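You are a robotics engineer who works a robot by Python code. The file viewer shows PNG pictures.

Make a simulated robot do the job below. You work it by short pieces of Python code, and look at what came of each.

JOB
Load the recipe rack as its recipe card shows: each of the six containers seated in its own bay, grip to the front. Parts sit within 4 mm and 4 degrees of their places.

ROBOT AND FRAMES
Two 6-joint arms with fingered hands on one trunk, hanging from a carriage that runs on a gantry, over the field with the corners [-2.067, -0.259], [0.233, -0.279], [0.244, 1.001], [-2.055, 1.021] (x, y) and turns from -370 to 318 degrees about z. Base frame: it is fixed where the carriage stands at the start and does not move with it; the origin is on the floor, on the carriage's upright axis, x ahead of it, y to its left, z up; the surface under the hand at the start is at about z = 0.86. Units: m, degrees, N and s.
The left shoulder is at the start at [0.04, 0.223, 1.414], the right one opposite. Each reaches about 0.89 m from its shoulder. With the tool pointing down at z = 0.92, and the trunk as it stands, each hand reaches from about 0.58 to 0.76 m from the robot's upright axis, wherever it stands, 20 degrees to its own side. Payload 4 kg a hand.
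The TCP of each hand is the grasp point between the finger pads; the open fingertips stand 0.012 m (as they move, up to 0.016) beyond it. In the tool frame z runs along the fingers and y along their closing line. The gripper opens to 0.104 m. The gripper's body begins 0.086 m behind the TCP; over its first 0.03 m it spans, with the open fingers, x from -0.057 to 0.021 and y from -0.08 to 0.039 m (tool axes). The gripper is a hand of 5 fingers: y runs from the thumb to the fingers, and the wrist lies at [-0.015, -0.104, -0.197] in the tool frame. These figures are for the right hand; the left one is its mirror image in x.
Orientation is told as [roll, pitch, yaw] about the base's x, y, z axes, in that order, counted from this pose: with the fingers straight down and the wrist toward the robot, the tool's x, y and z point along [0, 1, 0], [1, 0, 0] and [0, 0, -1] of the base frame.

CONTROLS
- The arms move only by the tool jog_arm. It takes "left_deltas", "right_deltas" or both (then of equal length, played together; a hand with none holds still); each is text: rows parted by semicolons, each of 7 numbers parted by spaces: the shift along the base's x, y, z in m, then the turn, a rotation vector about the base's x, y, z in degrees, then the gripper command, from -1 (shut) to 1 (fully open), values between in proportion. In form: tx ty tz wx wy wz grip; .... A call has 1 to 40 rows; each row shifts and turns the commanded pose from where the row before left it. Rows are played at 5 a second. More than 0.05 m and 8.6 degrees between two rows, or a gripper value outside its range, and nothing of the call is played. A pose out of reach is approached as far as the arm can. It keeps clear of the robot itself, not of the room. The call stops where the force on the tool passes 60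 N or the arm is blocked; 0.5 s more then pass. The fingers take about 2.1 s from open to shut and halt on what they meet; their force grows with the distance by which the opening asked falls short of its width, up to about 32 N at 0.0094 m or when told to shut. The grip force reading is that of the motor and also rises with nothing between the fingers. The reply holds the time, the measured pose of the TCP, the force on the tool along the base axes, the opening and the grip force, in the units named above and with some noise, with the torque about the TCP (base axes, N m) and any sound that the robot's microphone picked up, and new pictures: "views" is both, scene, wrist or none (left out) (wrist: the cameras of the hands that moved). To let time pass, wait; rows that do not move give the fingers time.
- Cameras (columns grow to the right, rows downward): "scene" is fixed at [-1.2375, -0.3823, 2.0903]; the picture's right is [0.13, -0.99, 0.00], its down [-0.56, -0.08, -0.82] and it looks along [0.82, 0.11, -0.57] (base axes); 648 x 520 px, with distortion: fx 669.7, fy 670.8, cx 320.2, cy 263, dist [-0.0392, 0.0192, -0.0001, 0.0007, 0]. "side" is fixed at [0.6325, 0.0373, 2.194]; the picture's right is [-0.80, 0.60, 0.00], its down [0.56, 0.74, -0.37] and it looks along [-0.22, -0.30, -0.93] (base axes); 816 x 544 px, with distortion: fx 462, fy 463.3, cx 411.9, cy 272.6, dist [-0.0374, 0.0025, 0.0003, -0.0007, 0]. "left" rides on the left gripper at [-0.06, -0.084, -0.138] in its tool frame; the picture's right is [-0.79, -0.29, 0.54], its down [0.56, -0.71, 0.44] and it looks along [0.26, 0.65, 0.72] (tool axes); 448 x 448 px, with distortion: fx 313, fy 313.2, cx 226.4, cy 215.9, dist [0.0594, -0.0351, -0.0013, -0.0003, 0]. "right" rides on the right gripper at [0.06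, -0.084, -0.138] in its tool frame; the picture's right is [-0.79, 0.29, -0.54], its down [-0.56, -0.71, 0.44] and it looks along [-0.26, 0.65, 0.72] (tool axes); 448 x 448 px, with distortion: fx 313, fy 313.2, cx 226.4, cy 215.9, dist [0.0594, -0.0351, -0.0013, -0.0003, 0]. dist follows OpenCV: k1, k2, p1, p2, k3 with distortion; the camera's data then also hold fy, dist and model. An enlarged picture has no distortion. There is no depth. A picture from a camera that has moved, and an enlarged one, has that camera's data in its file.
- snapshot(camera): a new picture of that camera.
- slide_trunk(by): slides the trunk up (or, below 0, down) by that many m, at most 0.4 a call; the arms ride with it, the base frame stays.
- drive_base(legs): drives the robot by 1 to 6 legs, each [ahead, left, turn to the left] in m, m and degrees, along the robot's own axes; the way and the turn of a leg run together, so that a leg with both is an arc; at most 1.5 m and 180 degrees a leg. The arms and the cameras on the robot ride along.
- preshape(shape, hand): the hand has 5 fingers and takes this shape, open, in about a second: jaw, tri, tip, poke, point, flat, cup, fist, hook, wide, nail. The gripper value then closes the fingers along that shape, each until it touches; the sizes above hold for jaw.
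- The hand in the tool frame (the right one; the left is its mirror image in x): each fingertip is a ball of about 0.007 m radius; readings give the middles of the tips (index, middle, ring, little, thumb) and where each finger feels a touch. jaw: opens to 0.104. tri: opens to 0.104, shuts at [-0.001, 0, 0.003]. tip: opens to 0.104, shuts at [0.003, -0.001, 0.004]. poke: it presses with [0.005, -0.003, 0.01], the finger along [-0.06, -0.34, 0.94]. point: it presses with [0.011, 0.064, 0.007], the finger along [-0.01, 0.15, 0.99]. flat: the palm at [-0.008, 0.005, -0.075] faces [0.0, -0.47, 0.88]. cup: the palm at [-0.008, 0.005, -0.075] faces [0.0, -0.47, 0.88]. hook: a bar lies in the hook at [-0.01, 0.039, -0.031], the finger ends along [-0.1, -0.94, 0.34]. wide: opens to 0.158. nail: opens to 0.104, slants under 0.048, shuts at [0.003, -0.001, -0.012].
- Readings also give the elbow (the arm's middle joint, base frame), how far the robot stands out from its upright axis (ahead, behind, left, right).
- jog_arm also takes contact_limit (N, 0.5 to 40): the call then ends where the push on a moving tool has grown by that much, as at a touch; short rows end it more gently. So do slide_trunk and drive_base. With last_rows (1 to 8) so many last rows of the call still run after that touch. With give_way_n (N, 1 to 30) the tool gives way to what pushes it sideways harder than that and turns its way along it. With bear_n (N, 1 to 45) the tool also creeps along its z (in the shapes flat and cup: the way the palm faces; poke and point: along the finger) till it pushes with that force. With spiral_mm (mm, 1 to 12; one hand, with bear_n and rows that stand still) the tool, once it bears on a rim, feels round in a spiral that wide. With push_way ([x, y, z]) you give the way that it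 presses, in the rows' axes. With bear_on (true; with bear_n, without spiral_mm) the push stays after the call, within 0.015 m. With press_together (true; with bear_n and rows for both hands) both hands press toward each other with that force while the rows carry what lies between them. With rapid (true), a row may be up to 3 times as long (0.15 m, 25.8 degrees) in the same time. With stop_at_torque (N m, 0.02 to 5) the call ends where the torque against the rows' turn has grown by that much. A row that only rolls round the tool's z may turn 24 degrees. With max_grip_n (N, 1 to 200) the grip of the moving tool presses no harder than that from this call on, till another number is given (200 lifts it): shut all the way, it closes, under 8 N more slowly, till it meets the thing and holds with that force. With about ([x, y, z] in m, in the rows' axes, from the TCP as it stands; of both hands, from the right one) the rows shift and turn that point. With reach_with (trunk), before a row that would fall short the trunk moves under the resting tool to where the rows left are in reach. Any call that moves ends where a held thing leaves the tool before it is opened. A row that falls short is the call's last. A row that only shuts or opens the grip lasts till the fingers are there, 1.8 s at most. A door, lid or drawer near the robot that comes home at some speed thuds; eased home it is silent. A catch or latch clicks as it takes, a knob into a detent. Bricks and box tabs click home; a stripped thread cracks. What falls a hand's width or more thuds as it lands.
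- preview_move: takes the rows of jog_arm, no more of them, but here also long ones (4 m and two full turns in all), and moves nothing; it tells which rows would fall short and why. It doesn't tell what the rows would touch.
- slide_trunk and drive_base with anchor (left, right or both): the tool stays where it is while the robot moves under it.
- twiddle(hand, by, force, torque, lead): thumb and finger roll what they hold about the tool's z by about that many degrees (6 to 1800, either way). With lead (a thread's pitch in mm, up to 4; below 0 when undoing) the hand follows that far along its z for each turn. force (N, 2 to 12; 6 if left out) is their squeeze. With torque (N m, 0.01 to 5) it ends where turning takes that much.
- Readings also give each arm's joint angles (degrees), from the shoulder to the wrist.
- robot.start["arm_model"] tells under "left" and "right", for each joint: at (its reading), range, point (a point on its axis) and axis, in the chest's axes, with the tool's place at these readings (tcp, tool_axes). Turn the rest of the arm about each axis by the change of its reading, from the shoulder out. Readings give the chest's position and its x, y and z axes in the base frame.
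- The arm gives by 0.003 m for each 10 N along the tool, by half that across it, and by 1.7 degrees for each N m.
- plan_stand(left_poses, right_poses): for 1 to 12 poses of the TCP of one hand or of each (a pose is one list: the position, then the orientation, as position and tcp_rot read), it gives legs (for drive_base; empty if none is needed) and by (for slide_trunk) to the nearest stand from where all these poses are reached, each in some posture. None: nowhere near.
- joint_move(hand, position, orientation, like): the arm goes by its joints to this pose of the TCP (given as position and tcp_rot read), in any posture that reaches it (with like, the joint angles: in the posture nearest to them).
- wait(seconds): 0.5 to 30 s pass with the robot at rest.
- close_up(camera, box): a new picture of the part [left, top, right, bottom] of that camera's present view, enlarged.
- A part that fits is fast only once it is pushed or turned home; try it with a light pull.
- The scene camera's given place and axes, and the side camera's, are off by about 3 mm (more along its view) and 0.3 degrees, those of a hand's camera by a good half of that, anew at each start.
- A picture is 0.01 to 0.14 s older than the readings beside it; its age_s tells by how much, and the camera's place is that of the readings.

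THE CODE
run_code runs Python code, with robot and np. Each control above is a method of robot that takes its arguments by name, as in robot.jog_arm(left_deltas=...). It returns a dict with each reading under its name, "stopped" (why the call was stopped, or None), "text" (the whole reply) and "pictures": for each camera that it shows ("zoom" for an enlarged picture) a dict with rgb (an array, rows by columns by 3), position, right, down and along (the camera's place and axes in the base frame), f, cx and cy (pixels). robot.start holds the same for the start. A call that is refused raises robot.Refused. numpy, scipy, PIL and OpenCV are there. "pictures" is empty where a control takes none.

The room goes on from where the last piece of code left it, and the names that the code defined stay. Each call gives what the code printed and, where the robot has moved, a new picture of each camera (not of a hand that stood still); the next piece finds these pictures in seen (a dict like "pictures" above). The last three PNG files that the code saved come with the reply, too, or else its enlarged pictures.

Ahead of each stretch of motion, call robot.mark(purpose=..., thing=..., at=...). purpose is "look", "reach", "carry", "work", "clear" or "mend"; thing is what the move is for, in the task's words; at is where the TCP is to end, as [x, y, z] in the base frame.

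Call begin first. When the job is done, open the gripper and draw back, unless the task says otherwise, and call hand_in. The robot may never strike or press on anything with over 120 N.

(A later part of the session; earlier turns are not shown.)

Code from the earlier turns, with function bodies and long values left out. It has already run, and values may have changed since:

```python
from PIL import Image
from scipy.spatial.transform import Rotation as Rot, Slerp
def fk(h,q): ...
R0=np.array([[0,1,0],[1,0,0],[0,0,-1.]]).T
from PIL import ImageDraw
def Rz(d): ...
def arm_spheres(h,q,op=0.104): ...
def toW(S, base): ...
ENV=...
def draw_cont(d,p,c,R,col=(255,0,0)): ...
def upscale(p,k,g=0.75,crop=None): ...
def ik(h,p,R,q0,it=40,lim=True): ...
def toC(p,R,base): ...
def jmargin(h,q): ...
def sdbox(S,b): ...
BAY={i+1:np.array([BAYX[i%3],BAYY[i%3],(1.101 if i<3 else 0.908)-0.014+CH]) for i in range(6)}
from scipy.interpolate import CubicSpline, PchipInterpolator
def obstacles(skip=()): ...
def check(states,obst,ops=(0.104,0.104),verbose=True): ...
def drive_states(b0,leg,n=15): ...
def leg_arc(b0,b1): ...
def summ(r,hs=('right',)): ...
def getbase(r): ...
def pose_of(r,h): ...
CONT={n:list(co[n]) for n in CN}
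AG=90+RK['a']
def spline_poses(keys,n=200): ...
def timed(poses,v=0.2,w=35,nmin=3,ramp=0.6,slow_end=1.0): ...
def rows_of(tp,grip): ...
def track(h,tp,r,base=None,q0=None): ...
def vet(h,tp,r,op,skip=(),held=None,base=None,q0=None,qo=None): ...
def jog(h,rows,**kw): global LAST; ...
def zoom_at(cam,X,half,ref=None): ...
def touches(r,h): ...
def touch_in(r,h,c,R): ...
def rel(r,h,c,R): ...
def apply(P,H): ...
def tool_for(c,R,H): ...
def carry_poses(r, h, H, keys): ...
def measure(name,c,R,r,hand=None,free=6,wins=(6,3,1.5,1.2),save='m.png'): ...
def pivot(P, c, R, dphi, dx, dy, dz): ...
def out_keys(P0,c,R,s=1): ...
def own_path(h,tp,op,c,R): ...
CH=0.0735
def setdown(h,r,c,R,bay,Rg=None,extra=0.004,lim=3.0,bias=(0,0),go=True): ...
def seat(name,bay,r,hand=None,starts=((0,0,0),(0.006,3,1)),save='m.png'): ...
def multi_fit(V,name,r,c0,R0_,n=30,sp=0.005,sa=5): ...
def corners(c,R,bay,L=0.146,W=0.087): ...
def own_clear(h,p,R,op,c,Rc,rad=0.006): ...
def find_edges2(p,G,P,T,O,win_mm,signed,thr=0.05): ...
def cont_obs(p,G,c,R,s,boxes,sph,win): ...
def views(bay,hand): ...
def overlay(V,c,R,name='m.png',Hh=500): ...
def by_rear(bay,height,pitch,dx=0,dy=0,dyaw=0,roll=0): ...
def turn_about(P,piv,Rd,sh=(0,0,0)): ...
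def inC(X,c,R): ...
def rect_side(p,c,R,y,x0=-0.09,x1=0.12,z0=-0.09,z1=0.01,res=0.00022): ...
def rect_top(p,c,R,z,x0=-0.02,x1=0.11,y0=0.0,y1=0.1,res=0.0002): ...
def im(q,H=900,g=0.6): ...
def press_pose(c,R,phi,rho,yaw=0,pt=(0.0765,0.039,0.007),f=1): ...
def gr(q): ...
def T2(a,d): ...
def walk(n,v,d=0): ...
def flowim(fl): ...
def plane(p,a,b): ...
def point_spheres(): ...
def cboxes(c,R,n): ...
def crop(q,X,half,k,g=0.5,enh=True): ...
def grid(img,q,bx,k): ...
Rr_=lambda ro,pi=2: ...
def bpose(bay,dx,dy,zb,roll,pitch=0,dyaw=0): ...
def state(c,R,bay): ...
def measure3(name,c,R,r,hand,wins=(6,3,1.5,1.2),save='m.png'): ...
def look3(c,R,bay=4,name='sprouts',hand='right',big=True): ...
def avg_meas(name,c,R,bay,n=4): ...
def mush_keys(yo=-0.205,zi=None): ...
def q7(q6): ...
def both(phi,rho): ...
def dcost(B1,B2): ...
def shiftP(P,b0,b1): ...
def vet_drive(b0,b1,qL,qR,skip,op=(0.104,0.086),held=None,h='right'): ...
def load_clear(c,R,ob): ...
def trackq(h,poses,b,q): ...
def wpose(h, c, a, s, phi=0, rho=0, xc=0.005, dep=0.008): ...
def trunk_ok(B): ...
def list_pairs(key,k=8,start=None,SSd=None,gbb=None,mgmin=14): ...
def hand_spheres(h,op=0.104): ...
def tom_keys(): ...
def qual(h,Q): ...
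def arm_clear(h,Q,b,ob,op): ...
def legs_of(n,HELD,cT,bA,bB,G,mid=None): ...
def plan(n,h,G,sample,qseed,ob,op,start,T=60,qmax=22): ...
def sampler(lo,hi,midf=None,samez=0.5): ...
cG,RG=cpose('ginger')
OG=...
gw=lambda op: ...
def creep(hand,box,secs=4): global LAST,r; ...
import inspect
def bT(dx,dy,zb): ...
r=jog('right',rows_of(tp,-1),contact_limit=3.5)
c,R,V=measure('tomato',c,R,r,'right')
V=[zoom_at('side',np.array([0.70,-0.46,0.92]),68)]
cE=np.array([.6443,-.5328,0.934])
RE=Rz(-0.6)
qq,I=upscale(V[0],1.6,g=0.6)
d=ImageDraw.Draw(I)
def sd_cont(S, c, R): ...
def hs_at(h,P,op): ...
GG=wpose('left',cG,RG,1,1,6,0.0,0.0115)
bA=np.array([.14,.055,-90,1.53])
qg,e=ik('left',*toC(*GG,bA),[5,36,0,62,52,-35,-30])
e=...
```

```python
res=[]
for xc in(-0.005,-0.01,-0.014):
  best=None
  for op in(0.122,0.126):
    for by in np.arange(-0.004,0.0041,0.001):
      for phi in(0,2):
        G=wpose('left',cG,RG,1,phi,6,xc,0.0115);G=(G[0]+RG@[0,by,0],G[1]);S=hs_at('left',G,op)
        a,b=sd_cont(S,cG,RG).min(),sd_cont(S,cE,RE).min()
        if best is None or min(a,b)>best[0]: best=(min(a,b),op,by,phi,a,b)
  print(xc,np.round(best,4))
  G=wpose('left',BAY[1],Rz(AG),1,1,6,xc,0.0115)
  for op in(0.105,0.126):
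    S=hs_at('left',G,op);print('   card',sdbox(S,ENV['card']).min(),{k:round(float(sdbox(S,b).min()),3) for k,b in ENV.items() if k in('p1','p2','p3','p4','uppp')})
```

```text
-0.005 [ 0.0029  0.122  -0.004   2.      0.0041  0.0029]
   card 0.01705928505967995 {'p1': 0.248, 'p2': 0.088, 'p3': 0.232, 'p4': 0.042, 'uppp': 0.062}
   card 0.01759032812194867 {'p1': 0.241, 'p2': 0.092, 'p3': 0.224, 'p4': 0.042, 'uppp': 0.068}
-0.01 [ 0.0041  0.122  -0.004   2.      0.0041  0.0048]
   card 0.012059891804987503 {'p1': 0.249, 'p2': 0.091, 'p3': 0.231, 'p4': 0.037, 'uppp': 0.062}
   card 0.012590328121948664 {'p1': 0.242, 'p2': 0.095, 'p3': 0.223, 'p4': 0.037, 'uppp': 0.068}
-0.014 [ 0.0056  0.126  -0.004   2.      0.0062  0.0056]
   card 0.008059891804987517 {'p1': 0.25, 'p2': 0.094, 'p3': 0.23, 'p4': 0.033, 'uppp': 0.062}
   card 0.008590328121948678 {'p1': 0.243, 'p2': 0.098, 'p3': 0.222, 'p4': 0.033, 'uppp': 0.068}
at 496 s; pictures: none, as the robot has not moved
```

```python
b0=getbase(r);P0=pose_of(r,'right')
Pi=(np.array([0.235,-0.12,1.25]),Rz(-8)@P0[1])
keys=[P0,(P0[0]+[0,0.001,0.02],P0[1]),(P0[0]+[0.003,0.03,0.055],P0[1]),Pi]
tpR=timed(spline_poses(keys),v=0.2,w=35)
Q=vet('right',tpR,r,0.126,('tomato',));qRi=Q[-1]
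print([round(float(sd_cont(hs_at('right',P,0.126),c,R).min()),4) for P in tpR])
qL=np.array(r['left_joint angles'])
bM=np.array([0.06,0.48,-90,b0[3]])
legM=vet_drive(b0,bM,qL,qRi,(),op=(0.104,0.126))
bB=np.array([.165,.15,-101,1.595])
for b in(bA,bB,np.array([.22,.02,-100,1.51]),np.array([-.3,.32,-100,1.55])):
    print(check([(b,None,qRi)],obstacles(),(0.104,0.126),False))
```

```text
rows 11 ikerr 0.0759 maxstep 23 qend [-11.  98. 138.  80. -46.  14.] {'right hand': (0.032, 'card', 0), 'right arm': (0.026, 'card', 0), 'right trunk': (0.21, '', 11), 'right jm': (6.373, '', 11), 'arm-arm': (0.31, '', 11)}
[0.0082, 0.0119, 0.0256, 0.0479, 0.063, 0.0772, 0.0874, 0.0998, 0.1228, 0.1375, 0.1457, 0.1488]
drive [ -0.107  -0.099 -50.067] {'left hand': (0.169, 'wall', 0), 'left arm': (0.195, 'wall', 0), 'right hand': (0.132, 'tomato1', 3), 'right arm': (0.258, 'tomato1', 1), 'arm-arm': (0.31, '', 0), 'body': (0.495, 'wall', 0)}
{'right hand': (0.21, 'window', 0), 'right arm': (0.302, 'window', 0), 'right trunk': (0.21, '', 0), 'right jm': (6.373, '', 0), 'body': (0.28, 'tomato1', 0)}
{'right hand': (0.377, 'window', 0), 'right arm': (0.479, 'window', 0), 'right trunk': (0.21, '', 0), 'right jm': (6.373, '', 0), 'body': (0.383, 'tomato1', 0)}
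{'right hand': (0.24, 'window', 0), 'right arm': (0.341, 'window', 0), 'right trunk': (0.21, '', 0), 'right jm': (6.373, '', 0), 'body': (0.242, 'tomato1', 0)}
{'right hand': (0.369, 'parts', 0), 'right arm': (0.515, 'parts', 0), 'right trunk': (0.21, '', 0), 'right jm': (6.373, '', 0), 'body': (0.499, 'parts', 0)}
at 496 s; pictures: none, as the robot has not moved
```

```python
for pi,yaw in[((0.15,-0.20,1.23),-10),((0.10,-0.18,1.22),-20),((0.20,-0.22,1.23),0),((0.10,-0.22,1.23),-20)]:
    Pi=(np.array(pi),Rz(yaw)@P0[1])
    keys=[P0,(P0[0]+[0,0.001,0.02],P0[1]),(P0[0]+[-0.003,0.03,0.055],P0[1]),Pi]
    tpR=timed(spline_poses(keys),v=0.2,w=35)
    Q=vet('right',tpR,r,0.126,('tomato',));qRi=Q[-1]
    print('  ',[round(float(sd_cont(hs_at('right',P,0.126),c,R).min()),3) for P in tpR])
    legM=vet_drive(b0,bM,qL,qRi,(),op=(0.104,0.126))
    for b in(bA,np.array([.22,.02,-100,1.51])):
        print('  ',check([(b,None,qRi)],obstacles(),(0.104,0.126),False))
```

```text
rows 9 ikerr 0.1066 maxstep 33 qend [  3.  73. 118.  82. -71.  -7.] {'right hand': (0.032, 'card', 0), 'right arm': (0.026, 'card', 0), 'right trunk': (0.265, '', 0), 'right jm': (23.789, '', 3), 'arm-arm': (0.339, '', 0)}
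   [0.008, 0.012, 0.026, 0.047, 0.055, 0.06, 0.065, 0.063, 0.065, 0.065]
drive [ -0.107  -0.099 -50.067] {'left hand': (0.169, 'wall', 0), 'left arm': (0.195, 'wall', 0), 'right hand': (0.044, 'tomato1', 2), 'right arm': (0.189, 'tomato1', 0), 'arm-arm': (0.37, '', 0), 'body': (0.495, 'wall', 0)}
   {'right hand': (0.172, 'window', 0), 'right arm': (0.262, 'window', 0), 'right trunk': (0.312, '', 0), 'right jm': (26.068, '', 0), 'body': (0.28, 'tomato1', 0)}
   {'right hand': (0.222, 'window', 0), 'right arm': (0.318, 'window', 0), 'right trunk': (0.312, '', 0), 'right jm': (26.068, '', 0), 'body': (0.242, 'tomato1', 0)}
rows 10 ikerr 0.1539 maxstep 33 qend [ -8.  83. 121.  75. -60.   7.] {'right hand': (0.032, 'card', 0), 'right arm': (0.026, 'card', 0), 'right trunk': (0.265, '', 0), 'right jm': (22.992, '', 10), 'arm-arm': (0.339, '', 0)}
   [0.008, 0.012, 0.026, 0.047, 0.05, 0.051, 0.051, 0.05, 0.056, 0.064, 0.067]
drive [ -0.107  -0.099 -50.067] {'left hand': (0.169, 'wall', 0), 'left arm': (0.195, 'wall', 0), 'right hand': (0.025, 'tomato1', 2), 'right arm': (0.182, 'tomato1', 0), 'arm-arm': (0.381, '', 0), 'body': (0.495, 'wall', 0)}
   {'right hand': (0.182, 'window', 0), 'right arm': (0.275, 'window', 0), 'right trunk': (0.295, '', 0), 'right jm': (22.992, '', 0), 'body': (0.28, 'tomato1', 0)}
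   {'right hand': (0.236, 'window', 0), 'right arm': (0.329, 'window', 0), 'right trunk': (0.295, '', 0), 'right jm': (22.992, '', 0), 'body': (0.242, 'tomato1', 0)}
rows 9 ikerr 0.0480 maxstep 44 qend [  8.  70. 114.  84. -74. -18.] {'right hand': (0.032, 'card', 0), 'right arm': (0.026, 'card', 0), 'right trunk': (0.265, '', 0), 'right jm': (23.445, '', 3), 'arm-arm': (0.339, '', 0)}
   [0.008, 0.011, 0.023, 0.043, 0.054, 0.061, 0.07, 0.082, 0.085, 0.085]
drive [ -0.107  -0.099 -50.067] {'left hand': (0.169, 'wall', 0), 'left arm': (0.195, 'wall', 0), 'right hand': (0.058, 'tomato1', 2), 'right arm': (0.19, 'card', 0), 'arm-arm': (0.371, '', 0), 'body': (0.495, 'wall', 0)}
   {'right hand': (0.155, 'window', 0), 'right arm': (0.25, 'window', 0), 'right trunk': (0.315, '', 0), 'right jm': (30.499, '', 0), 'body': (0.28, 'tomato1', 0)}
   {'right hand': (0.205, 'window', 0), 'right arm': (0.309, 'window', 0), 'right trunk': (0.315, '', 0), 'right jm': (30.499, '', 0), 'body': (0.242, 'tomato1', 0)}
rows 10 ikerr 0.1416 maxstep 20 qend [ -5.  83. 114.  80. -58.   0.] {'right hand': (0.032, 'card', 0), 'right arm': (0.026, 'card', 0), 'right trunk': (0.265, '', 0), 'right jm': (23.459, '', 3), 'arm-arm': (0.339, '', 0)}
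   [0.008, 0.011, 0.024, 0.043, 0.053, 0.056, 0.06, 0.058, 0.06, 0.064, 0.066]
drive [ -0.107  -0.099 -50.067] {'left hand': (0.169, 'wall', 0), 'left arm': (0.195, 'wall', 0), 'right hand': (0.036, 'tomato1', 2), 'right arm': (0.184, 'tomato1', 0), 'arm-arm': (0.383, '', 0), 'body': (0.495, 'wall', 0)}
   {'right hand': (0.161, 'window', 0), 'right arm': (0.263, 'window', 0), 'right trunk': (0.333, '', 0), 'right jm': (30.497, '', 0), 'body': (0.28, 'tomato1', 0)}
   {'right hand': (0.223, 'window', 0), 'right arm': (0.324, 'window', 0), 'right trunk': (0.333, '', 0), 'right jm': (30.497, '', 0), 'body': (0.242, 'tomato1', 0)}
at 496 s; pictures: none, as the robot has not moved
```

```python
def fkW(h,q,b):
    p,RR=fk(h,q)[:2];B=Rz(b[2]);return B@p+np.array([b[0],b[1],b[3]]),B@RR
def blend(h,r,lift,qT,n=60,b=None):
    # straight lift by the keys in 'lift', then by joints to qT, smooth
    b=getbase(r) if b is None else b;q=np.array(r[h+'_joint angles'],float);P0=pose_of(r,h);Qk=[ik(h,*toC(*P0,b),q)[0]]
    for P in lift: Qk.append(ik(h,*toC(*P,b),Qk[-1])[0])
    Qk.append(np.array(qT,float));Qk=np.array(Qk);s=np.r_[0,np.cumsum(np.linalg.norm(np.diff(Qk,axis=0),axis=1))]
    return [fkW(h,q,b) for q in PchipInterpolator(s,Qk,axis=0)(np.linspace(0,s[-1],n))]
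for qT in([10,40,0,110,65,-60,-30],[5,45,0,115,70,-55,-35],[15,35,0,112,65,-62,-40]):
    tpR=timed(blend('right',r,[(P0[0]+[0,0.001,0.02],P0[1]),(P0[0]+[0,0.012,0.05],P0[1])],qT),v=0.2,w=35)
    Q=vet('right',tpR,r,0.126,('tomato',));qRi=Q[-1];print('  end',tpR[-1][0],tpR[-1][1][:,2])
    print('  ',[round(float(sd_cont(hs_at('right',P,0.126),c,R).min()),3) for P in tpR])
    legM=vet_drive(b0,bM,qL,qRi,(),op=(0.104,0.126))
    for b in(bA,np.array([.22,.02,-100,1.51])):
        print('  ',check([(b,None,qRi)],obstacles(),(0.104,0.126),False))
```

```text
rows 12 ikerr 0.0000 maxstep 11 qend [ 10.  40. 110.  65. -60. -30.] {'right hand': (0.032, 'card', 0), 'right arm': (0.026, 'card', 0), 'right trunk': (0.224, '', 12), 'right jm': (22.423, '', 3), 'arm-arm': (0.339, '', 0)}
  end [ 0.3967 -0.1943  1.1677] [ 0.3597 -0.1125 -0.9262]
   [0.008, 0.012, 0.024, 0.047, 0.056, 0.05, 0.038, 0.037, 0.052, 0.077, 0.103, 0.109, 0.109]
drive [ -0.107  -0.099 -50.067] {'left hand': (0.169, 'wall', 0), 'left arm': (0.195, 'wall', 0), 'right hand': (0.029, 'tomato1', 5), 'right arm': (0.099, 'tomato1', 1), 'arm-arm': (0.353, '', 0), 'body': (0.495, 'wall', 0)}
   {'right hand': (0.078, 'window', 0), 'right arm': (0.218, 'window', 0), 'right trunk': (0.224, '', 0), 'right jm': (34.0, '', 0), 'body': (0.28, 'tomato1', 0)}
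   {'right hand': (0.113, 'window', 0), 'right arm': (0.235, 'parts', 0), 'right trunk': (0.224, '', 0), 'right jm': (34.0, '', 0), 'body': (0.242, 'tomato1', 0)}
rows 12 ikerr 0.0000 maxstep 11 qend [  5.  45. 115.  70. -55. -35.] {'right hand': (0.032, 'card', 0), 'right arm': (0.026, 'card', 0), 'right trunk': (0.242, '', 12), 'right jm': (22.429, '', 3), 'arm-arm': (0.339, '', 0)}
  end [ 0.3867 -0.1734  1.1749] [ 0.3995 -0.1489 -0.9045]
   [0.008, 0.012, 0.025, 0.048, 0.056, 0.05, 0.039, 0.037, 0.05, 0.075, 0.102, 0.115, 0.116]
drive [ -0.107  -0.099 -50.067] {'left hand': (0.169, 'wall', 0), 'left arm': (0.195, 'wall', 0), 'right hand': (0.048, 'tomato1', 5), 'right arm': (0.11, 'tomato1', 1), 'arm-arm': (0.359, '', 14), 'body': (0.495, 'wall', 0)}
   {'right hand': (0.103, 'window', 0), 'right arm': (0.239, 'window', 0), 'right trunk': (0.242, '', 0), 'right jm': (29.0, '', 0), 'body': (0.28, 'tomato1', 0)}
   {'right hand': (0.135, 'window', 0), 'right arm': (0.254, 'parts', 0), 'right trunk': (0.242, '', 0), 'right jm': (29.0, '', 0), 'body': (0.242, 'tomato1', 0)}
rows 13 ikerr 0.0000 maxstep 10 qend [ 15.  35. 112.  65. -62. -40.] {'right hand': (0.032, 'card', 0), 'right arm': (0.026, 'card', 0), 'right trunk': (0.206, '', 13), 'right jm': (22.422, '', 3), 'arm-arm': (0.327, '', 13)}
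  end [ 0.4393 -0.1808  1.2101] [ 0.4695 -0.1974 -0.8606]
   [0.008, 0.012, 0.024, 0.047, 0.058, 0.056, 0.049, 0.046, 0.061, 0.089, 0.122, 0.147, 0.152, 0.154]
drive [ -0.107  -0.099 -50.067] {'left hand': (0.169, 'wall', 0), 'left arm': (0.195, 'wall', 0), 'right hand': (0.04, 'tomato1', 4), 'right arm': (0.128, 'tomato1', 2), 'arm-arm': (0.321, '', 0), 'body': (0.495, 'wall', 0)}
   {'right hand': (0.064, 'window', 0), 'right arm': (0.203, 'window', 0), 'right trunk': (0.206, '', 0), 'right jm': (32.0, '', 0), 'body': (0.28, 'tomato1', 0)}
   {'right hand': (0.091, 'window', 0), 'right arm': (0.224, 'parts', 0), 'right trunk': (0.206, '', 0), 'right jm': (32.0, '', 0), 'body': (0.242, 'tomato1', 0)}
at 496 s; pictures: none, as the robot has not moved
```

```python
ob=obstacles();qR=np.array(r['right_joint angles'])
qlift=ik('right',*toC(P0[0]+[0,0.012,0.05],P0[1],b0),qR)[0];print(np.round(qlift))
bM=np.array([0.06,0.48,-90,b0[3]])
SS=drive_states(b0,leg_arc(b0,bM),8)+[bA,np.array([.22,.02,-100,1.51]),np.array([.1,.25,-90,1.5])]
rng=np.random.default_rng(0);out=[]
for i in range(500):
    q=qlift+rng.normal(0,1,7)*[22,15,0,20,12,18,15]+[-15,5,0,25,0,15,10]
    if jmargin('right',q)<20: continue
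    D,p,_=arm_spheres('right',q,0.126);S=np.vstack([D['hand'][::3],D['wr'],D['fo']])
    m=min(sdbox(toW(S,b),bb).min() for b in SS for bb in ob.values())
    if m>0.09: out.append((np.linalg.norm(q-qlift),m,q))
out.sort(key=lambda x:x[0])
for o in out[:6]: print(round(o[0]),round(o[1],3),np.round(o[2]),fkW('right',o[2],b0)[0])
```

```text
[ 40.  53.   0.  67.  70. -93. -54.]
39 0.106 [ 52.  62.   0. 100.  79. -90. -49.] [ 0.2728 -0.3217  1.4993]
40 0.118 [ 27.  66.   0. 101.  76. -87. -51.] [ 0.2236 -0.3249  1.3137]
41 0.092 [ 32.  64.   0.  99.  74. -84. -73.] [ 0.2471 -0.358   1.3558]
42 0.095 [ 50.  68.   0.  96.  67. -86. -32.] [ 0.1997 -0.3786  1.5051]
42 0.164 [ 61.  77.   0.  86.  83. -81. -64.] [ 0.1238 -0.4014  1.6155]
43 0.134 [ 54.  77.   0.  95.  60. -88. -42.] [ 0.0855 -0.3998  1.5843]
at 496 s; pictures: none, as the robot has not moved
```

```python
qT=[22,66,0,106,76,-83,-48]
tpR=timed(blend('right',r,[(P0[0]+[0,0.001,0.02],P0[1]),(P0[0]+[0,0.012,0.05],P0[1])],qT),v=0.18,w=35)
Q=vet('right',tpR,r,0.126,('tomato',));qRi=Q[-1];print('  end',tpR[-1][0],tpR[-1][1][:,2])
legM=vet_drive(b0,bM,qL,qRi,(),op=(0.104,0.126))
robot.mark(purpose='clear',thing='dried tomato container',at=[float(x) for x in tpR[-1][0]])
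g=gw(0.126)
rows=['0 0 0 0 0 0 %.3f'%g,'0 0 0 0 0 0 %.3f'%g]
r=jog('right',rows);print(touches(r,'right'),r['right_fingertips'])
if r['right_opening']>0.115 and r['stopped'] is None:
    r=jog('right',rows_of(tpR,g))
    c,R,V=measure('tomato',c,R,r,None);state(c,R,3)
```

```text
rows 9 ikerr 0.0000 maxstep 10 qend [ 22.  66. 106.  76. -83. -48.] {'right hand': (0.032, 'card', 0), 'right arm': (0.026, 'card', 0), 'right trunk': (0.265, '', 0), 'right jm': (22.439, '', 3), 'arm-arm': (0.339, '', 0)}
  end [ 0.2454 -0.3002  1.2913] [-0.0376 -0.4219 -0.9059]
drive [ -0.107  -0.099 -50.067] {'left hand': (0.169, 'wall', 0), 'left arm': (0.195, 'wall', 0), 'right hand': (0.109, 'tomato1', 2), 'right arm': (0.159, 'card', 0), 'arm-arm': (0.359, '', 14), 'body': (0.495, 'wall', 0)}
t 498.4 stopped None base [0.1935, 0.4247, -39.8] chest [0.1909, 0.4264, 1.4787]
right p [0.205, -0.3901, 1.163] rot [-2.7, 2.5, 0.0] F [0.2, -0.1, -0.1] T [-0.04, -0.01, 0.01] open 0.1253 grip 0.1 q [42.2, 48.6, 0.0, 56.1, 65.5, -88.8, -62.5]
[None, None, None, None, None] [[0.0121, 0.0688, -0.0039], [-0.0105, 0.0704, -0.0022], [-0.0322, 0.0699, -0.0067], [-0.0566, 0.0651, -0.025], [-0.0001, -0.0701, -0.0038]]
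t 500.9 stopped None base [0.1935, 0.4247, -39.8] chest [0.1908, 0.4264, 1.4787]
right p [0.2469, -0.3024, 1.2906] rot [-23.8, 9.4, 15.5] F [0.4, -0.2, -0.1] T [-0.02, -0.01, 0.01] open 0.1253 grip 0.0 q [22.1, 65.4, 0.0, 106.1, 75.3, -83.1, -48.1]
tomato c [ 0.2009 -0.3988  1.1638] roll,pitch(+=nose up),heading [ 0.01 -0.04 89.72] n [85, 95] med [0.17, 0.2]
  bottom dx,dy,zb [ 0.2 -0.2  1.8] roll 0.0 pitch -0.0 dyaw 0.3
at 502 s; pictures: scene, right, side, m.png
```

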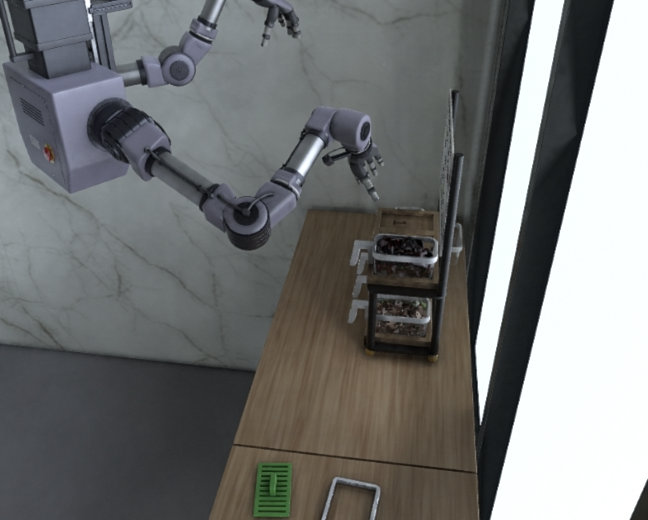

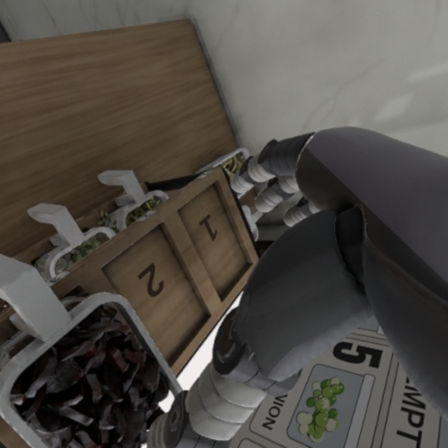

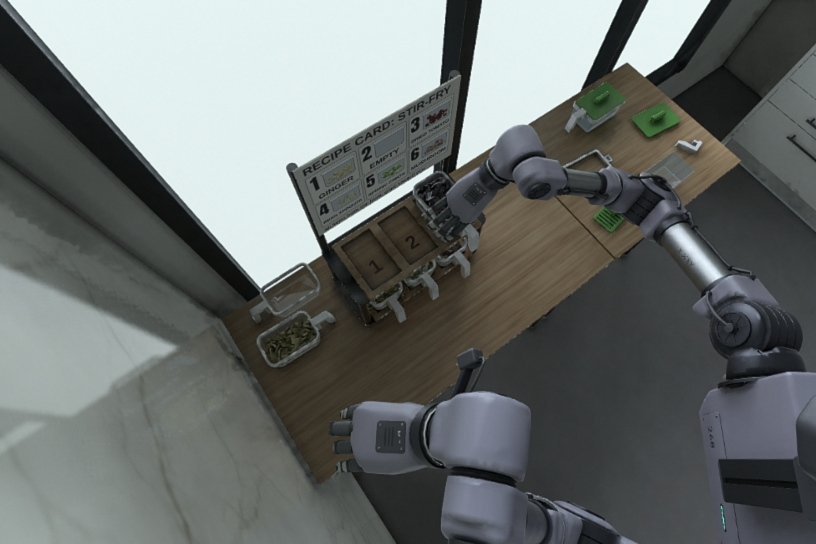

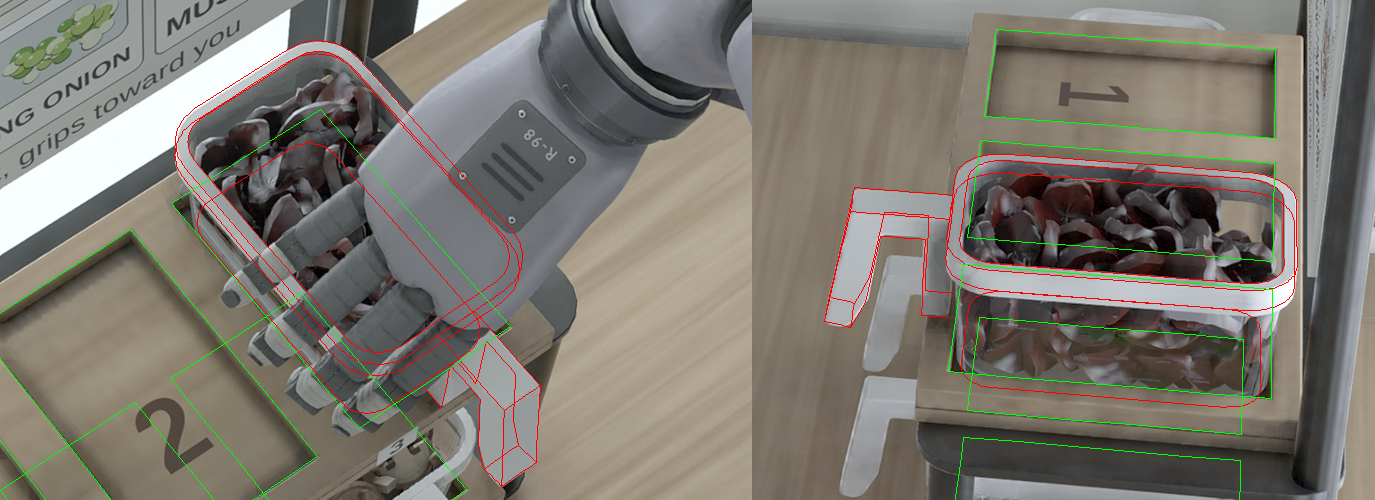

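```python
CONT['tomato']=[0.2009,-0.3988,89.7,1.162]
Image.fromarray(zoom_at('scene',np.array([0.25,-0.40,1.16]),20)['rgb']).save('s.png')
qL=np.array(r['left_joint angles']);qRi=np.array(r['right_joint angles'])
def sweep(qa,qb):
    ext=[]
    for u in np.linspace(0,1,25):
        D,p,_=arm_spheres('left',qa*(1-u)+qb*u);S=np.vstack(list(D.values()));ext.append([(S[:,0]+S[:,3]).max(),(S[:,1]+S[:,3]).max(),(S[:,2]-S[:,3]).min(),*p])
    ext=np.array(ext);p0,p1=ext[0,3:],ext[-1,3:];dv=(p1-p0)/np.linalg.norm(p1-p0);w=ext[:,3:]-p0
    return ext[:,0].max(),ext[:,1].max(),ext[:,2].min(),np.linalg.norm(w-np.outer(w@dv,dv),axis=1).max(),ext[:,5].min()-min(p0[2],p1[2])
qp=np.array([-5,52,0,89,49,-46,-5.]);out=[]
for i in range(400):
    q=qp+rng.normal(0,1,7)*[15,15,0,15,20,10,25]
    if jmargin('left',q)<15 or q[5]>-25: continue
    s=sweep(qL,q)
    if s[3]<0.19 and s[4]>-0.045: out.append((np.linalg.norm(q-qp),s,q))
out.sort(key=lambda x:x[0])
for o in out[:8]: print(round(o[0]),np.round(o[1],3),np.round(o[2]),fkW('left',o[2],bA)[0])
print(sweep(qL,np.array([-5,45,0,95,50,-45,10.])))
```

```text
36 [ 0.824  0.747 -0.284  0.186  0.   ] [ 14.  65.   0.  84.  31. -28.   4.] [ 0.8625 -0.5303  1.3889]
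44 [ 0.816  0.636 -0.254  0.177  0.   ] [ 20.  74.   0. 111.  44. -37.  10.] [ 0.6642 -0.5387  1.5452]
45 [ 0.815  0.646 -0.259  0.171  0.   ] [ 11.  83.   0. 110.  47. -31. -19.] [ 0.6978 -0.5348  1.5262]
57 [ 0.814  0.647 -0.285  0.19   0.   ] [ -3.  84.   0. 114.  39. -34. -41.] [ 0.6933 -0.5201  1.4266]
59 [ 0.834  0.671 -0.228  0.146  0.   ] [ 44.  51.   0.  83.  62. -29. -30.] [ 0.736  -0.6331  1.5638]
75 [ 0.805  0.619 -0.243  0.188 -0.002] [ 30.  66.   0. 115.   5. -39. -44.] [ 0.6959 -0.4865  1.7218]
(np.float64(0.8394618869885239), np.float64(0.5987343347251727), np.float64(-0.47603133226874594), np.float64(0.3153245269829057), np.float64(0.0))
at 505 s; pictures: s.png
```

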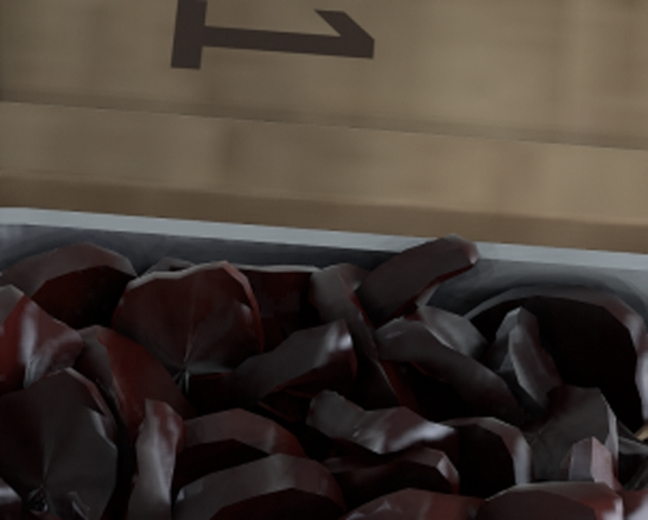

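```python
GG=wpose('left',cG,RG,1,1.5,6,-0.009,0.0115);HG=(GG[1].T@(cG-GG[0]),GG[1].T@RG)
def gin_plan(bA,bB,cT,aT,verbose=True):
    qg,e=ik('left',*toC(*GG,bA),[5,36,0,62,52,-35,-30])
    k1=[GG,tool_for(cG+[0,0,0.03],RG,HG),tool_for(cG+[-0.005,0.012,0.085],Rz(172),HG),tool_for(cT,Rz(aT),HG)]
    tp1=timed(spline_poses(k1),v=0.15,w=25);Q1=vet('left',tp1,r,0.11,('ginger',),HG,base=bA,q0=qg,qo=qRi);print('   q0',np.round(qg),'max|j6|<',np.round(np.abs(Q1[:,5]).min()))
    b1=bA.copy();b1[3]=bB[3]
    vet_drive(b1,bB,Q1[-1],qRi,('ginger',),op=(0.11,0.126),held=HG,h='left')
    P=fkW('left',Q1[-1],bB);print('   at',apply(P,HG)[0])
    k2=[P,tool_for(BAY[1]+[0.02,0.02,0.06],Rz(AG+3),HG),tool_for(BAY[1]+[0,0.01,0.027],Rz(AG),HG),tool_for(BAY[1],Rz(AG),HG)]
    tp2=timed(spline_poses(k2),v=0.15,w=25);Q2=vet('left',tp2,r,0.11,('ginger',),HG,base=bB,q0=Q1[-1],qo=qRi)
    return Q1,Q2
for bA_,bB_,cT,aT in[([.14,.055,-90,1.53],[.165,.15,-101,1.595],[.69,-.372,1.125],132),([.15,.06,-90,1.479],[.165,.15,-101,1.595],[.69,-.372,1.085],132),([.17,.07,-92,1.479],[.175,.13,-100,1.595],[.68,-.372,1.085],132)]:
    print(bA_);Q1,Q2=gin_plan(np.array(bA_),np.array(bB_),np.array(cT),aT)
```

```text
[0.14, 0.055, -90, 1.53]
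rows 14 ikerr 0.0000 maxstep 8 qend [ -5.  66.  87.  97. -57. -63.] {'left hand': (0.0, 'empty0', 0), 'left arm': (0.03, 'wall', 14), 'left trunk': (0.208, '', 0), 'left jm': (51.841, '', 0), 'arm-arm': (0.481, '', 0)}
  load {'table': (0.003, 0), 'empty0': (0.021, 0)}
   q0 [ 11.  35.   0.  54.  55. -35. -38.] max|j6|< 35.0
drive [ -0.097   0.016 -11.   ] {'left hand': (0.069, 'card', 14), 'left arm': (0.03, 'wall', 0), 'right hand': (0.122, 'window', 0), 'right arm': (0.232, 'window', 0), 'arm-arm': (0.515, '', 14), 'body': (0.33, 'tomato1', 0)}
  load {'uppp': (0.044, 14), 'p2': (0.045, 14), 'upp': (0.055, 14)}
   at [ 0.6234 -0.3741  1.19  ]
rows 12 ikerr 0.0000 maxstep 6 qend [ 18.  32.  87.  68. -92. -77.] {'left hand': (0.013, 'card', 12), 'left arm': (0.026, 'card', 12), 'left trunk': (0.194, '', 12), 'left jm': (22.3, '', 10), 'arm-arm': (0.476, '', 12)}
  load {'p4': (0.026, 12), 'card': (0.009, 10), 'upp': (-0.012, 12), 'uppp': (0.008, 12), 'p2': (0.026, 12)}
[0.15, 0.06, -90, 1.479]
rows 14 ikerr 0.0000 maxstep 7 qend [ -5.  67.  90.  96. -57. -60.] {'left hand': (0.0, 'empty0', 0), 'left arm': (0.03, 'wall', 13), 'left trunk': (0.222, '', 0), 'left jm': (49.964, '', 8), 'arm-arm': (0.486, '', 0)}
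  load {'table': (0.003, 0), 'empty0': (0.021, 0)}
   q0 [  4.  39.   0.  69.  48. -40. -22.] max|j6|< 40.0
drive [ -0.091   0.006 -11.   ] {'left hand': (0.059, 'card', 14), 'left arm': (0.03, 'wall', 0), 'right hand': (0.127, 'window', 0), 'right arm': (0.237, 'window', 0), 'arm-arm': (0.515, '', 0), 'body': (0.333, 'tomato1', 0)}
  load {'p2': (0.05, 14), 'uppp': (0.049, 14), 'upp': (0.05, 14)}
   at [ 0.6126 -0.3771  1.201 ]
rows 12 ikerr 0.0000 maxstep 6 qend [ 18.  32.  87.  68. -92. -77.] {'left hand': (0.013, 'card', 12), 'left arm': (0.026, 'card', 12), 'left trunk': (0.194, '', 12), 'left jm': (22.284, '', 9), 'arm-arm': (0.476, '', 12)}
  load {'card': (0.009, 10), 'p4': (0.026, 12), 'upp': (-0.012, 12), 'uppp': (0.008, 12), 'p2': (0.026, 12)}
[0.17, 0.07, -92, 1.479]
rows 14 ikerr 0.0000 maxstep 8 qend [-12.  71.  95.  97. -49. -55.] {'left hand': (0.0, 'empty0', 0), 'left arm': (0.04, 'wall', 14), 'left trunk': (0.224, '', 0), 'left jm': (45.857, '', 9), 'arm-arm': (0.487, '', 0)}
  load {'table': (0.003, 0), 'empty0': (0.021, 0)}
   q0 [  1.  39.   0.  73.  45. -39. -17.] max|j6|< 37.0
drive [-0.06  -0.001 -8.   ] {'left hand': (0.065, 'card', 14), 'left arm': (0.04, 'wall', 0), 'right hand': (0.154, 'window', 0), 'right arm': (0.266, 'window', 0), 'arm-arm': (0.518, '', 0), 'body': (0.339, 'tomato1', 0)}
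  load {'uppp': (0.051, 14), 'p2': (0.052, 14), 'upp': (0.053, 14)}
   at [ 0.6185 -0.3787  1.201 ]
rows 12 ikerr 0.0000 maxstep 7 qend [ 15.  30.  92.  67. -93. -75.] {'left hand': (0.013, 'card', 12), 'left arm': (0.026, 'card', 12), 'left trunk': (0.19, '', 12), 'left jm': (22.031, '', 10), 'arm-arm': (0.474, '', 12)}
  load {'p4': (0.025, 5), 'card': (0.009, 10), 'upp': (-0.012, 12), 'uppp': (0.008, 12), 'p2': (0.026, 12)}
at 505 s; pictures: none, as the robot has not moved
```

```python
for b in[[.175,.10,-96],[.18,.11,-98],[.19,.12,-100],[.17,.09,-95],[.2,.11,-98]]:
    print(b);Q1,Q2=gin_plan(np.array(b+[1.479]),np.array(b+[1.595])+[0,0,1e-3,0],np.array([.67,-.36,1.085]),130)
```

```text
[0.175, 0.1, -96]
rows 15 ikerr 0.0000 maxstep 11 qend [-22.  81.  95. 111. -38. -60.] {'left hand': (0.0, 'empty0', 0), 'left arm': (0.047, 'wall', 13), 'left trunk': (0.231, '', 0), 'left jm': (36.372, '', 10), 'arm-arm': (0.489, '', 0)}
  load {'table': (0.003, 0), 'empty0': (0.021, 0)}
   q0 [  1.  41.   0.  70.  46. -37. -14.] max|j6|< 24.0
drive [0.    0.    0.001] {'left hand': (0.098, 'wall', 14), 'left arm': (0.048, 'wall', 14), 'right hand': (0.221, 'window', 14), 'right arm': (0.336, 'window', 14), 'arm-arm': (0.523, '', 14), 'body': (0.355, 'tomato1', 14)}
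  load {}
   at [ 0.67  -0.36   1.201]
rows 14 ikerr 0.0000 maxstep 8 qend [ 15.  26.  96.  64. -96. -75.] {'left hand': (0.013, 'card', 14), 'left arm': (0.026, 'card', 14), 'left trunk': (0.173, '', 14), 'left jm': (17.787, '', 11), 'arm-arm': (0.467, '', 14)}
  load {'card': (0.009, 12), 'upp': (-0.012, 14), 'uppp': (0.008, 14), 'p2': (0.026, 14), 'p4': (0.026, 14)}
[0.18, 0.11, -98]
rows 15 ikerr 0.0000 maxstep 52 qend [-30.  89.  94. 124. -31. -67.] {'left hand': (0.0, 'empty0', 0), 'left arm': (0.048, 'wall', 15), 'left trunk': (0.235, '', 0), 'left jm': (21.351, '', 9), 'arm-arm': (0.491, '', 0)}
  load {'table': (0.003, 0), 'empty0': (0.021, 0)}
   q0 [ -1.  43.   0.  70.  46. -36. -12.] max|j6|< 7.0
drive [0.    0.    0.001] {'left hand': (0.098, 'wall', 14), 'left arm': (0.048, 'wall', 14), 'right hand': (0.25, 'window', 14), 'right arm': (0.366, 'window', 0), 'arm-arm': (0.524, '', 0), 'body': (0.36, 'tomato1', 0)}
  load {}
   at [ 0.67  -0.36   1.201]
rows 14 ikerr 0.0000 maxstep 9 qend [ 14.  28.  96.  65. -94. -74.] {'left hand': (0.013, 'card', 14), 'left arm': (0.026, 'card', 14), 'left trunk': (0.181, '', 14), 'left jm': (20.123, '', 11), 'arm-arm': (0.47, '', 14)}
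  load {'card': (0.009, 12), 'upp': (-0.012, 14), 'uppp': (0.008, 14), 'p2': (0.026, 14), 'p4': (0.026, 14)}
[0.19, 0.12, -100]
rows 15 ikerr 0.0484 maxstep 97 qend [-44. 103.  88. 164. -25. -95.] {'left hand': (0.0, 'empty0', 0), 'left arm': (0.037, 'wall', 12), 'left trunk': (0.238, '', 0), 'left jm': (0.0, '', 9), 'arm-arm': (0.492, '', 0)}
  load {'table': (0.003, 0), 'empty0': (0.021, 0)}
   q0 [ -3.  43.   0.  71.  45. -34.  -8.] max|j6|< 1.0
drive [0.    0.    0.001] {'left hand': (0.098, 'wall', 14), 'left arm': (0.051, 'wall', 14), 'right hand': (0.279, 'window', 0), 'right arm': (0.397, 'window', 14), 'arm-arm': (0.523, '', 14), 'body': (0.366, 'tomato1', 0)}
  load {}
   at [ 0.67   -0.3604  1.2007]
rows 14 ikerr 0.3351 maxstep 8 qend [ -66.  147.   84.  164.  -36. -142.] {'left hand': (0.04, 'card', 10), 'left arm': (-0.008, 'card', 14), 'left trunk': (0.238, '', 10), 'left jm': (0.0, '', 1), 'arm-arm': (0.484, '', 12)}
  load {'card': (0.009, 12), 'upp': (-0.012, 14), 'uppp': (0.008, 14), 'p2': (0.026, 14), 'p4': (0.026, 14)}
[0.17, 0.09, -95]
rows 15 ikerr 0.0000 maxstep 11 qend [-22.  81.  96. 111. -38. -61.] {'left hand': (0.0, 'empty0', 0), 'left arm': (0.047, 'wall', 13), 'left trunk': (0.231, '', 0), 'left jm': (36.426, '', 10), 'arm-arm': (0.489, '', 0)}
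  load {'table': (0.003, 0), 'empty0': (0.021, 0)}
   q0 [  1.  41.   0.  71.  46. -37. -15.] max|j6|< 24.0
drive [0.    0.    0.001] {'left hand': (0.098, 'wall', 14), 'left arm': (0.048, 'wall', 14), 'right hand': (0.201, 'window', 0), 'right arm': (0.316, 'window', 14), 'arm-arm': (0.523, '', 14), 'body': (0.349, 'tomato1', 14)}
  load {}
   at [ 0.67  -0.36   1.201]
rows 14 ikerr 0.0000 maxstep 8 qend [ 14.  25.  97.  64. -97. -75.] {'left hand': (0.013, 'card', 14), 'left arm': (0.026, 'card', 14), 'left trunk': (0.173, '', 14), 'left jm': (17.318, '', 11), 'arm-arm': (0.466, '', 14)}
  load {'card': (0.009, 12), 'upp': (-0.012, 14), 'uppp': (0.008, 14), 'p2': (0.026, 14), 'p4': (0.026, 14)}
[0.2, 0.11, -98]
rows 15 ikerr 0.0079 maxstep 71 qend [-32.  91.  98. 122. -27. -62.] {'left hand': (0.0, 'empty0', 0), 'left arm': (0.036, 'wall', 15), 'left trunk': (0.23, '', 0), 'left jm': (11.525, '', 11), 'arm-arm': (0.489, '', 0)}
  load {'table': (0.003, 0), 'empty0': (0.021, 0)}
   q0 [ -2.  41.   0.  74.  41. -36.  -7.] max|j6|< 2.0
drive [0.    0.    0.001] {'left hand': (0.098, 'wall', 14), 'left arm': (0.036, 'wall', 14), 'right hand': (0.25, 'window', 14), 'right arm': (0.366, 'window', 0), 'arm-arm': (0.525, '', 14), 'body': (0.362, 'tomato1', 0)}
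  load {}
   at [ 0.67  -0.36   1.201]
rows 14 ikerr 0.0000 maxstep 9 qend [ 14.  25.  97.  62. -95. -73.] {'left hand': (0.013, 'card', 14), 'left arm': (0.026, 'card', 14), 'left trunk': (0.17, '', 14), 'left jm': (18.4, '', 11), 'arm-arm': (0.465, '', 14)}
  load {'card': (0.009, 12), 'upp': (-0.012, 14), 'uppp': (0.008, 14), 'p2': (0.026, 14), 'p4': (0.026, 14)}
at 505 s; pictures: none, as the robot has not moved
```

```python
def gin2(b,zt,lift=0.025,c0=None,R0=None,H=None,q0=None,show=True):
    H=HG if H is None else H
    bA=np.array(list(b)+[1.479]);bB=np.array(list(b)+[zt])
    if c0 is None: c0=cG+[0,0,lift+zt-1.479];R0=RG
    P=tool_for(c0,R0,H);qg,e=ik('left',*toC(*P,bB),[0,42,0,75,46,-38,-12] if q0 is None else q0)
    k2=[P,tool_for([0.70,-0.378,c0[2]+0.04],Rz(152),H),tool_for([0.625,-0.35,1.195],Rz(115),H),tool_for([0.52,-0.355,1.218],Rz(AG+6),H),tool_for(BAY[1]+[0.012,0.02,0.048],Rz(AG+1),H),tool_for(BAY[1]+[0,0.01,0.027],Rz(AG),H)]
    tp2=timed(spline_poses(k2),v=0.15,w=25);Q2=vet('left',tp2,r,0.11,('ginger',),H,base=bB,q0=qg,qo=qRi);print('   min|j6|',np.round(np.abs(Q2[:,5]).min()),np.round(qg))
    return tp2,Q2
for b in[[.165,.10,-96],[.155,.11,-96],[.16,.12,-98],[.15,.09,-94]]:
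    for zt in(1.595,1.615):
        print(b,zt);gin2(b,zt)
```

```text
[0.165, 0.1, -96] 1.595
rows 24 ikerr 0.0000 maxstep 7 qend [ 13.  30. 101.  69. -97. -71.] {'left hand': (0.023, 'card', 24), 'left arm': (0.035, 'card', 24), 'left trunk': (0.189, '', 24), 'left jm': (18.402, '', 24), 'arm-arm': (0.474, '', 24)}
  load {'card': (0.012, 24), 'upp': (0.014, 24)}
   min|j6| 38.0 [ -1.  45.   0.  74.  47. -38. -11.]
[0.165, 0.1, -96] 1.615
rows 24 ikerr 0.0000 maxstep 7 qend [ 13.  29.  99.  67. -95. -73.] {'left hand': (0.023, 'card', 24), 'left arm': (0.035, 'card', 24), 'left trunk': (0.184, '', 24), 'left jm': (19.542, '', 24), 'arm-arm': (0.471, '', 24)}
  load {'card': (0.012, 24), 'upp': (0.014, 24)}
   min|j6| 38.0 [ -1.  45.   0.  74.  47. -38. -11.]
[0.155, 0.11, -96] 1.595
rows 24 ikerr 0.0000 maxstep 7 qend [ 15.  31.  98.  69. -97. -72.] {'left hand': (0.023, 'card', 24), 'left arm': (0.035, 'card', 24), 'left trunk': (0.19, '', 24), 'left jm': (18.123, '', 24), 'arm-arm': (0.474, '', 24)}
  load {'card': (0.012, 24), 'upp': (0.014, 24)}
   min|j6| 39.0 [  3.  44.   0.  69.  50. -39. -16.]
[0.155, 0.11, -96] 1.615
rows 24 ikerr 0.0000 maxstep 6 qend [ 15.  29.  96.  67. -96. -75.] {'left hand': (0.023, 'card', 24), 'left arm': (0.035, 'card', 24), 'left trunk': (0.185, '', 24), 'left jm': (19.304, '', 24), 'arm-arm': (0.472, '', 24)}
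  load {'card': (0.012, 24), 'upp': (0.014, 24)}
   min|j6| 39.0 [  3.  44.   0.  69.  50. -39. -16.]
[0.16, 0.12, -98] 1.595
rows 24 ikerr 0.0000 maxstep 7 qend [ 14.  33.  98.  71. -95. -71.] {'left hand': (0.023, 'card', 24), 'left arm': (0.035, 'card', 24), 'left trunk': (0.198, '', 24), 'left jm': (20.274, '', 24), 'arm-arm': (0.477, '', 24)}
  load {'card': (0.012, 24), 'upp': (0.014, 24)}
   min|j6| 38.0 [  1.  46.   0.  70.  50. -38. -13.]
[0.16, 0.12, -98] 1.615
rows 24 ikerr 0.0000 maxstep 7 qend [ 14.  31.  95.  69. -94. -74.] {'left hand': (0.023, 'card', 24), 'left arm': (0.035, 'card', 24), 'left trunk': (0.193, '', 24), 'left jm': (21.344, '', 24), 'arm-arm': (0.475, '', 24)}
  load {'card': (0.012, 24), 'upp': (0.014, 24)}
   min|j6| 38.0 [  1.  46.   0.  70.  50. -38. -13.]
[0.15, 0.09, -94] 1.595
rows 24 ikerr 0.0000 maxstep 7 qend [ 14.  29. 101.  69. -98. -72.] {'left hand': (0.023, 'card', 24), 'left arm': (0.035, 'card', 24), 'left trunk': (0.187, '', 24), 'left jm': (16.856, '', 24), 'arm-arm': (0.473, '', 24)}
  load {'card': (0.012, 24), 'upp': (0.014, 24)}
   min|j6| 40.0 [  2.  44.   0.  72.  49. -40. -16.]
[0.15, 0.09, -94] 1.615
rows 24 ikerr 0.0000 maxstep 7 qend [ 14.  28.  98.  67. -97. -75.] {'left hand': (0.023, 'card', 24), 'left arm': (0.035, 'card', 24), 'left trunk': (0.182, '', 24), 'left jm': (18.022, '', 24), 'arm-arm': (0.47, '', 24)}
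  load {'card': (0.012, 24), 'upp': (0.014, 24)}
   min|j6| 40.0 [  2.  44.   0.  72.  49. -40. -16.]
at 505 s; pictures: none, as the robot has not moved
```

```python
b0=getbase(r);bA=np.array([.16,.115,-97.5,b0[3]]);bM=np.array([.11,.43,-97.5,b0[3]])
legM=vet_drive(b0,bM,qL,qRi,(),op=(0.104,0.126))
PP=(GG[0]+[-0.01,0.01,0.11],GG[1]);qp,e=ik('left',*toC(*PP,bA),[0,42,0,75,46,-38,-12]);print(np.round(qp),e,sweep(qL,qp))
print(check([(bM,qL*(1-u)+qp*u,qRi) for u in np.linspace(0,1,25)],obstacles(),(0.104,0.126),False))
vet_drive(bM,bA,qp,qRi,(),op=(0.158,0.126))
def rot_of(Rm): return [float(x) for x in Rot.from_matrix(Rm@R0.T).as_euler('xyz',degrees=True)]
print(rot_of(pose_of(r,'right')[1]),r['right_tcp_rot'])
```

```text
drive [ -0.034  -0.077 -57.567] {'left hand': (0.169, 'wall', 0), 'left arm': (0.195, 'wall', 0), 'right hand': (0.108, 'tomato1', 2), 'right arm': (0.159, 'card', 0), 'arm-arm': (0.358, '', 14), 'body': (0.495, 'wall', 0)}
[-14.  60.   0.  89.  49. -38.   9.] 9.750959495334073e-06 (np.float64(0.8317775520595628), np.float64(0.6807748630220241), np.float64(-0.4562139023432204), np.float64(0.2957549040094854), np.float64(0.0))
{'left hand': (0.045, 'card', 7), 'left arm': (0.127, 'wall', 24), 'left trunk': (0.117, '', 0), 'left jm': (0.2, '', 0), 'right hand': (0.33, 'parts', 0), 'right arm': (0.489, 'parts', 24), 'right trunk': (0.304, '', 24), 'right jm': (31.9, '', 0), 'arm-arm': (0.358, '', 0), 'body': (0.559, 'parts', 24)}
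drive [0.306 0.091 0.   ] {'left hand': (0.09, 'wall', 14), 'left arm': (0.077, 'wall', 14), 'right hand': (0.25, 'window', 14), 'right arm': (0.351, 'parts', 14), 'arm-arm': (0.51, '', 0), 'body': (0.29, 'tomato1', 14)}
[-23.800000000000004, 9.4, 15.5] [-23.8, 9.4, 15.5]
at 505 s; pictures: none, as the robot has not moved
```

```python
bM=np.array([.11,.50,-97.5,b0[3]])
legM=vet_drive(b0,bM,qL,qRi,(),op=(0.104,0.126))
robot.mark(purpose='reach',thing='ginger container',at=[float(x) for x in GG[0]])
r=robot.drive_base(legs=[legM]);LAST=r;summ(r,('left',))
b1=getbase(r);PM=fkW('left',qp,b1)
try:
    r=robot.joint_move(hand='left',position=[float(x) for x in PM[0]],orientation=rot_of(PM[1]),like=[float(x) for x in qp]);LAST=r;summ(r,('left',))
except robot.Refused as e:
    print('refused',e)
```

```text
drive [ -0.102  -0.051 -57.567] {'left hand': (0.169, 'wall', 0), 'left arm': (0.195, 'wall', 0), 'right hand': (0.108, 'tomato1', 2), 'right arm': (0.159, 'card', 0), 'arm-arm': (0.358, '', 14), 'body': (0.495, 'wall', 0)}
t 508.9 stopped None base [0.1138, 0.5019, -97.3] chest [0.1104, 0.5005, 1.479]
left p [-0.0175, -0.1108, 1.5424] rot [0.2, -0.3, -97.1] F [0.2, -0.2, 0.0] T [0.01, 0.01, -0.02] open 0.1037 grip 0.2 q [86.7, -22.8, 0.0, 64.0, 163.5, 114.8, -169.4]
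t 514.9 stopped None base [0.1137, 0.502, -97.3] chest [0.1105, 0.5006, 1.479]
left p [0.6768, -0.0121, 1.0355] rot [6.0, -1.5, -92.9] F [0.7, 0.4, 0.0] T [-0.01, -0.01, 0.01] open 0.1039 grip 0.1 q [-14.3, 61.0, 0.0, 89.5, 49.2, -37.8, 9.1]
at 515 s; pictures: scene, right, left, side
```

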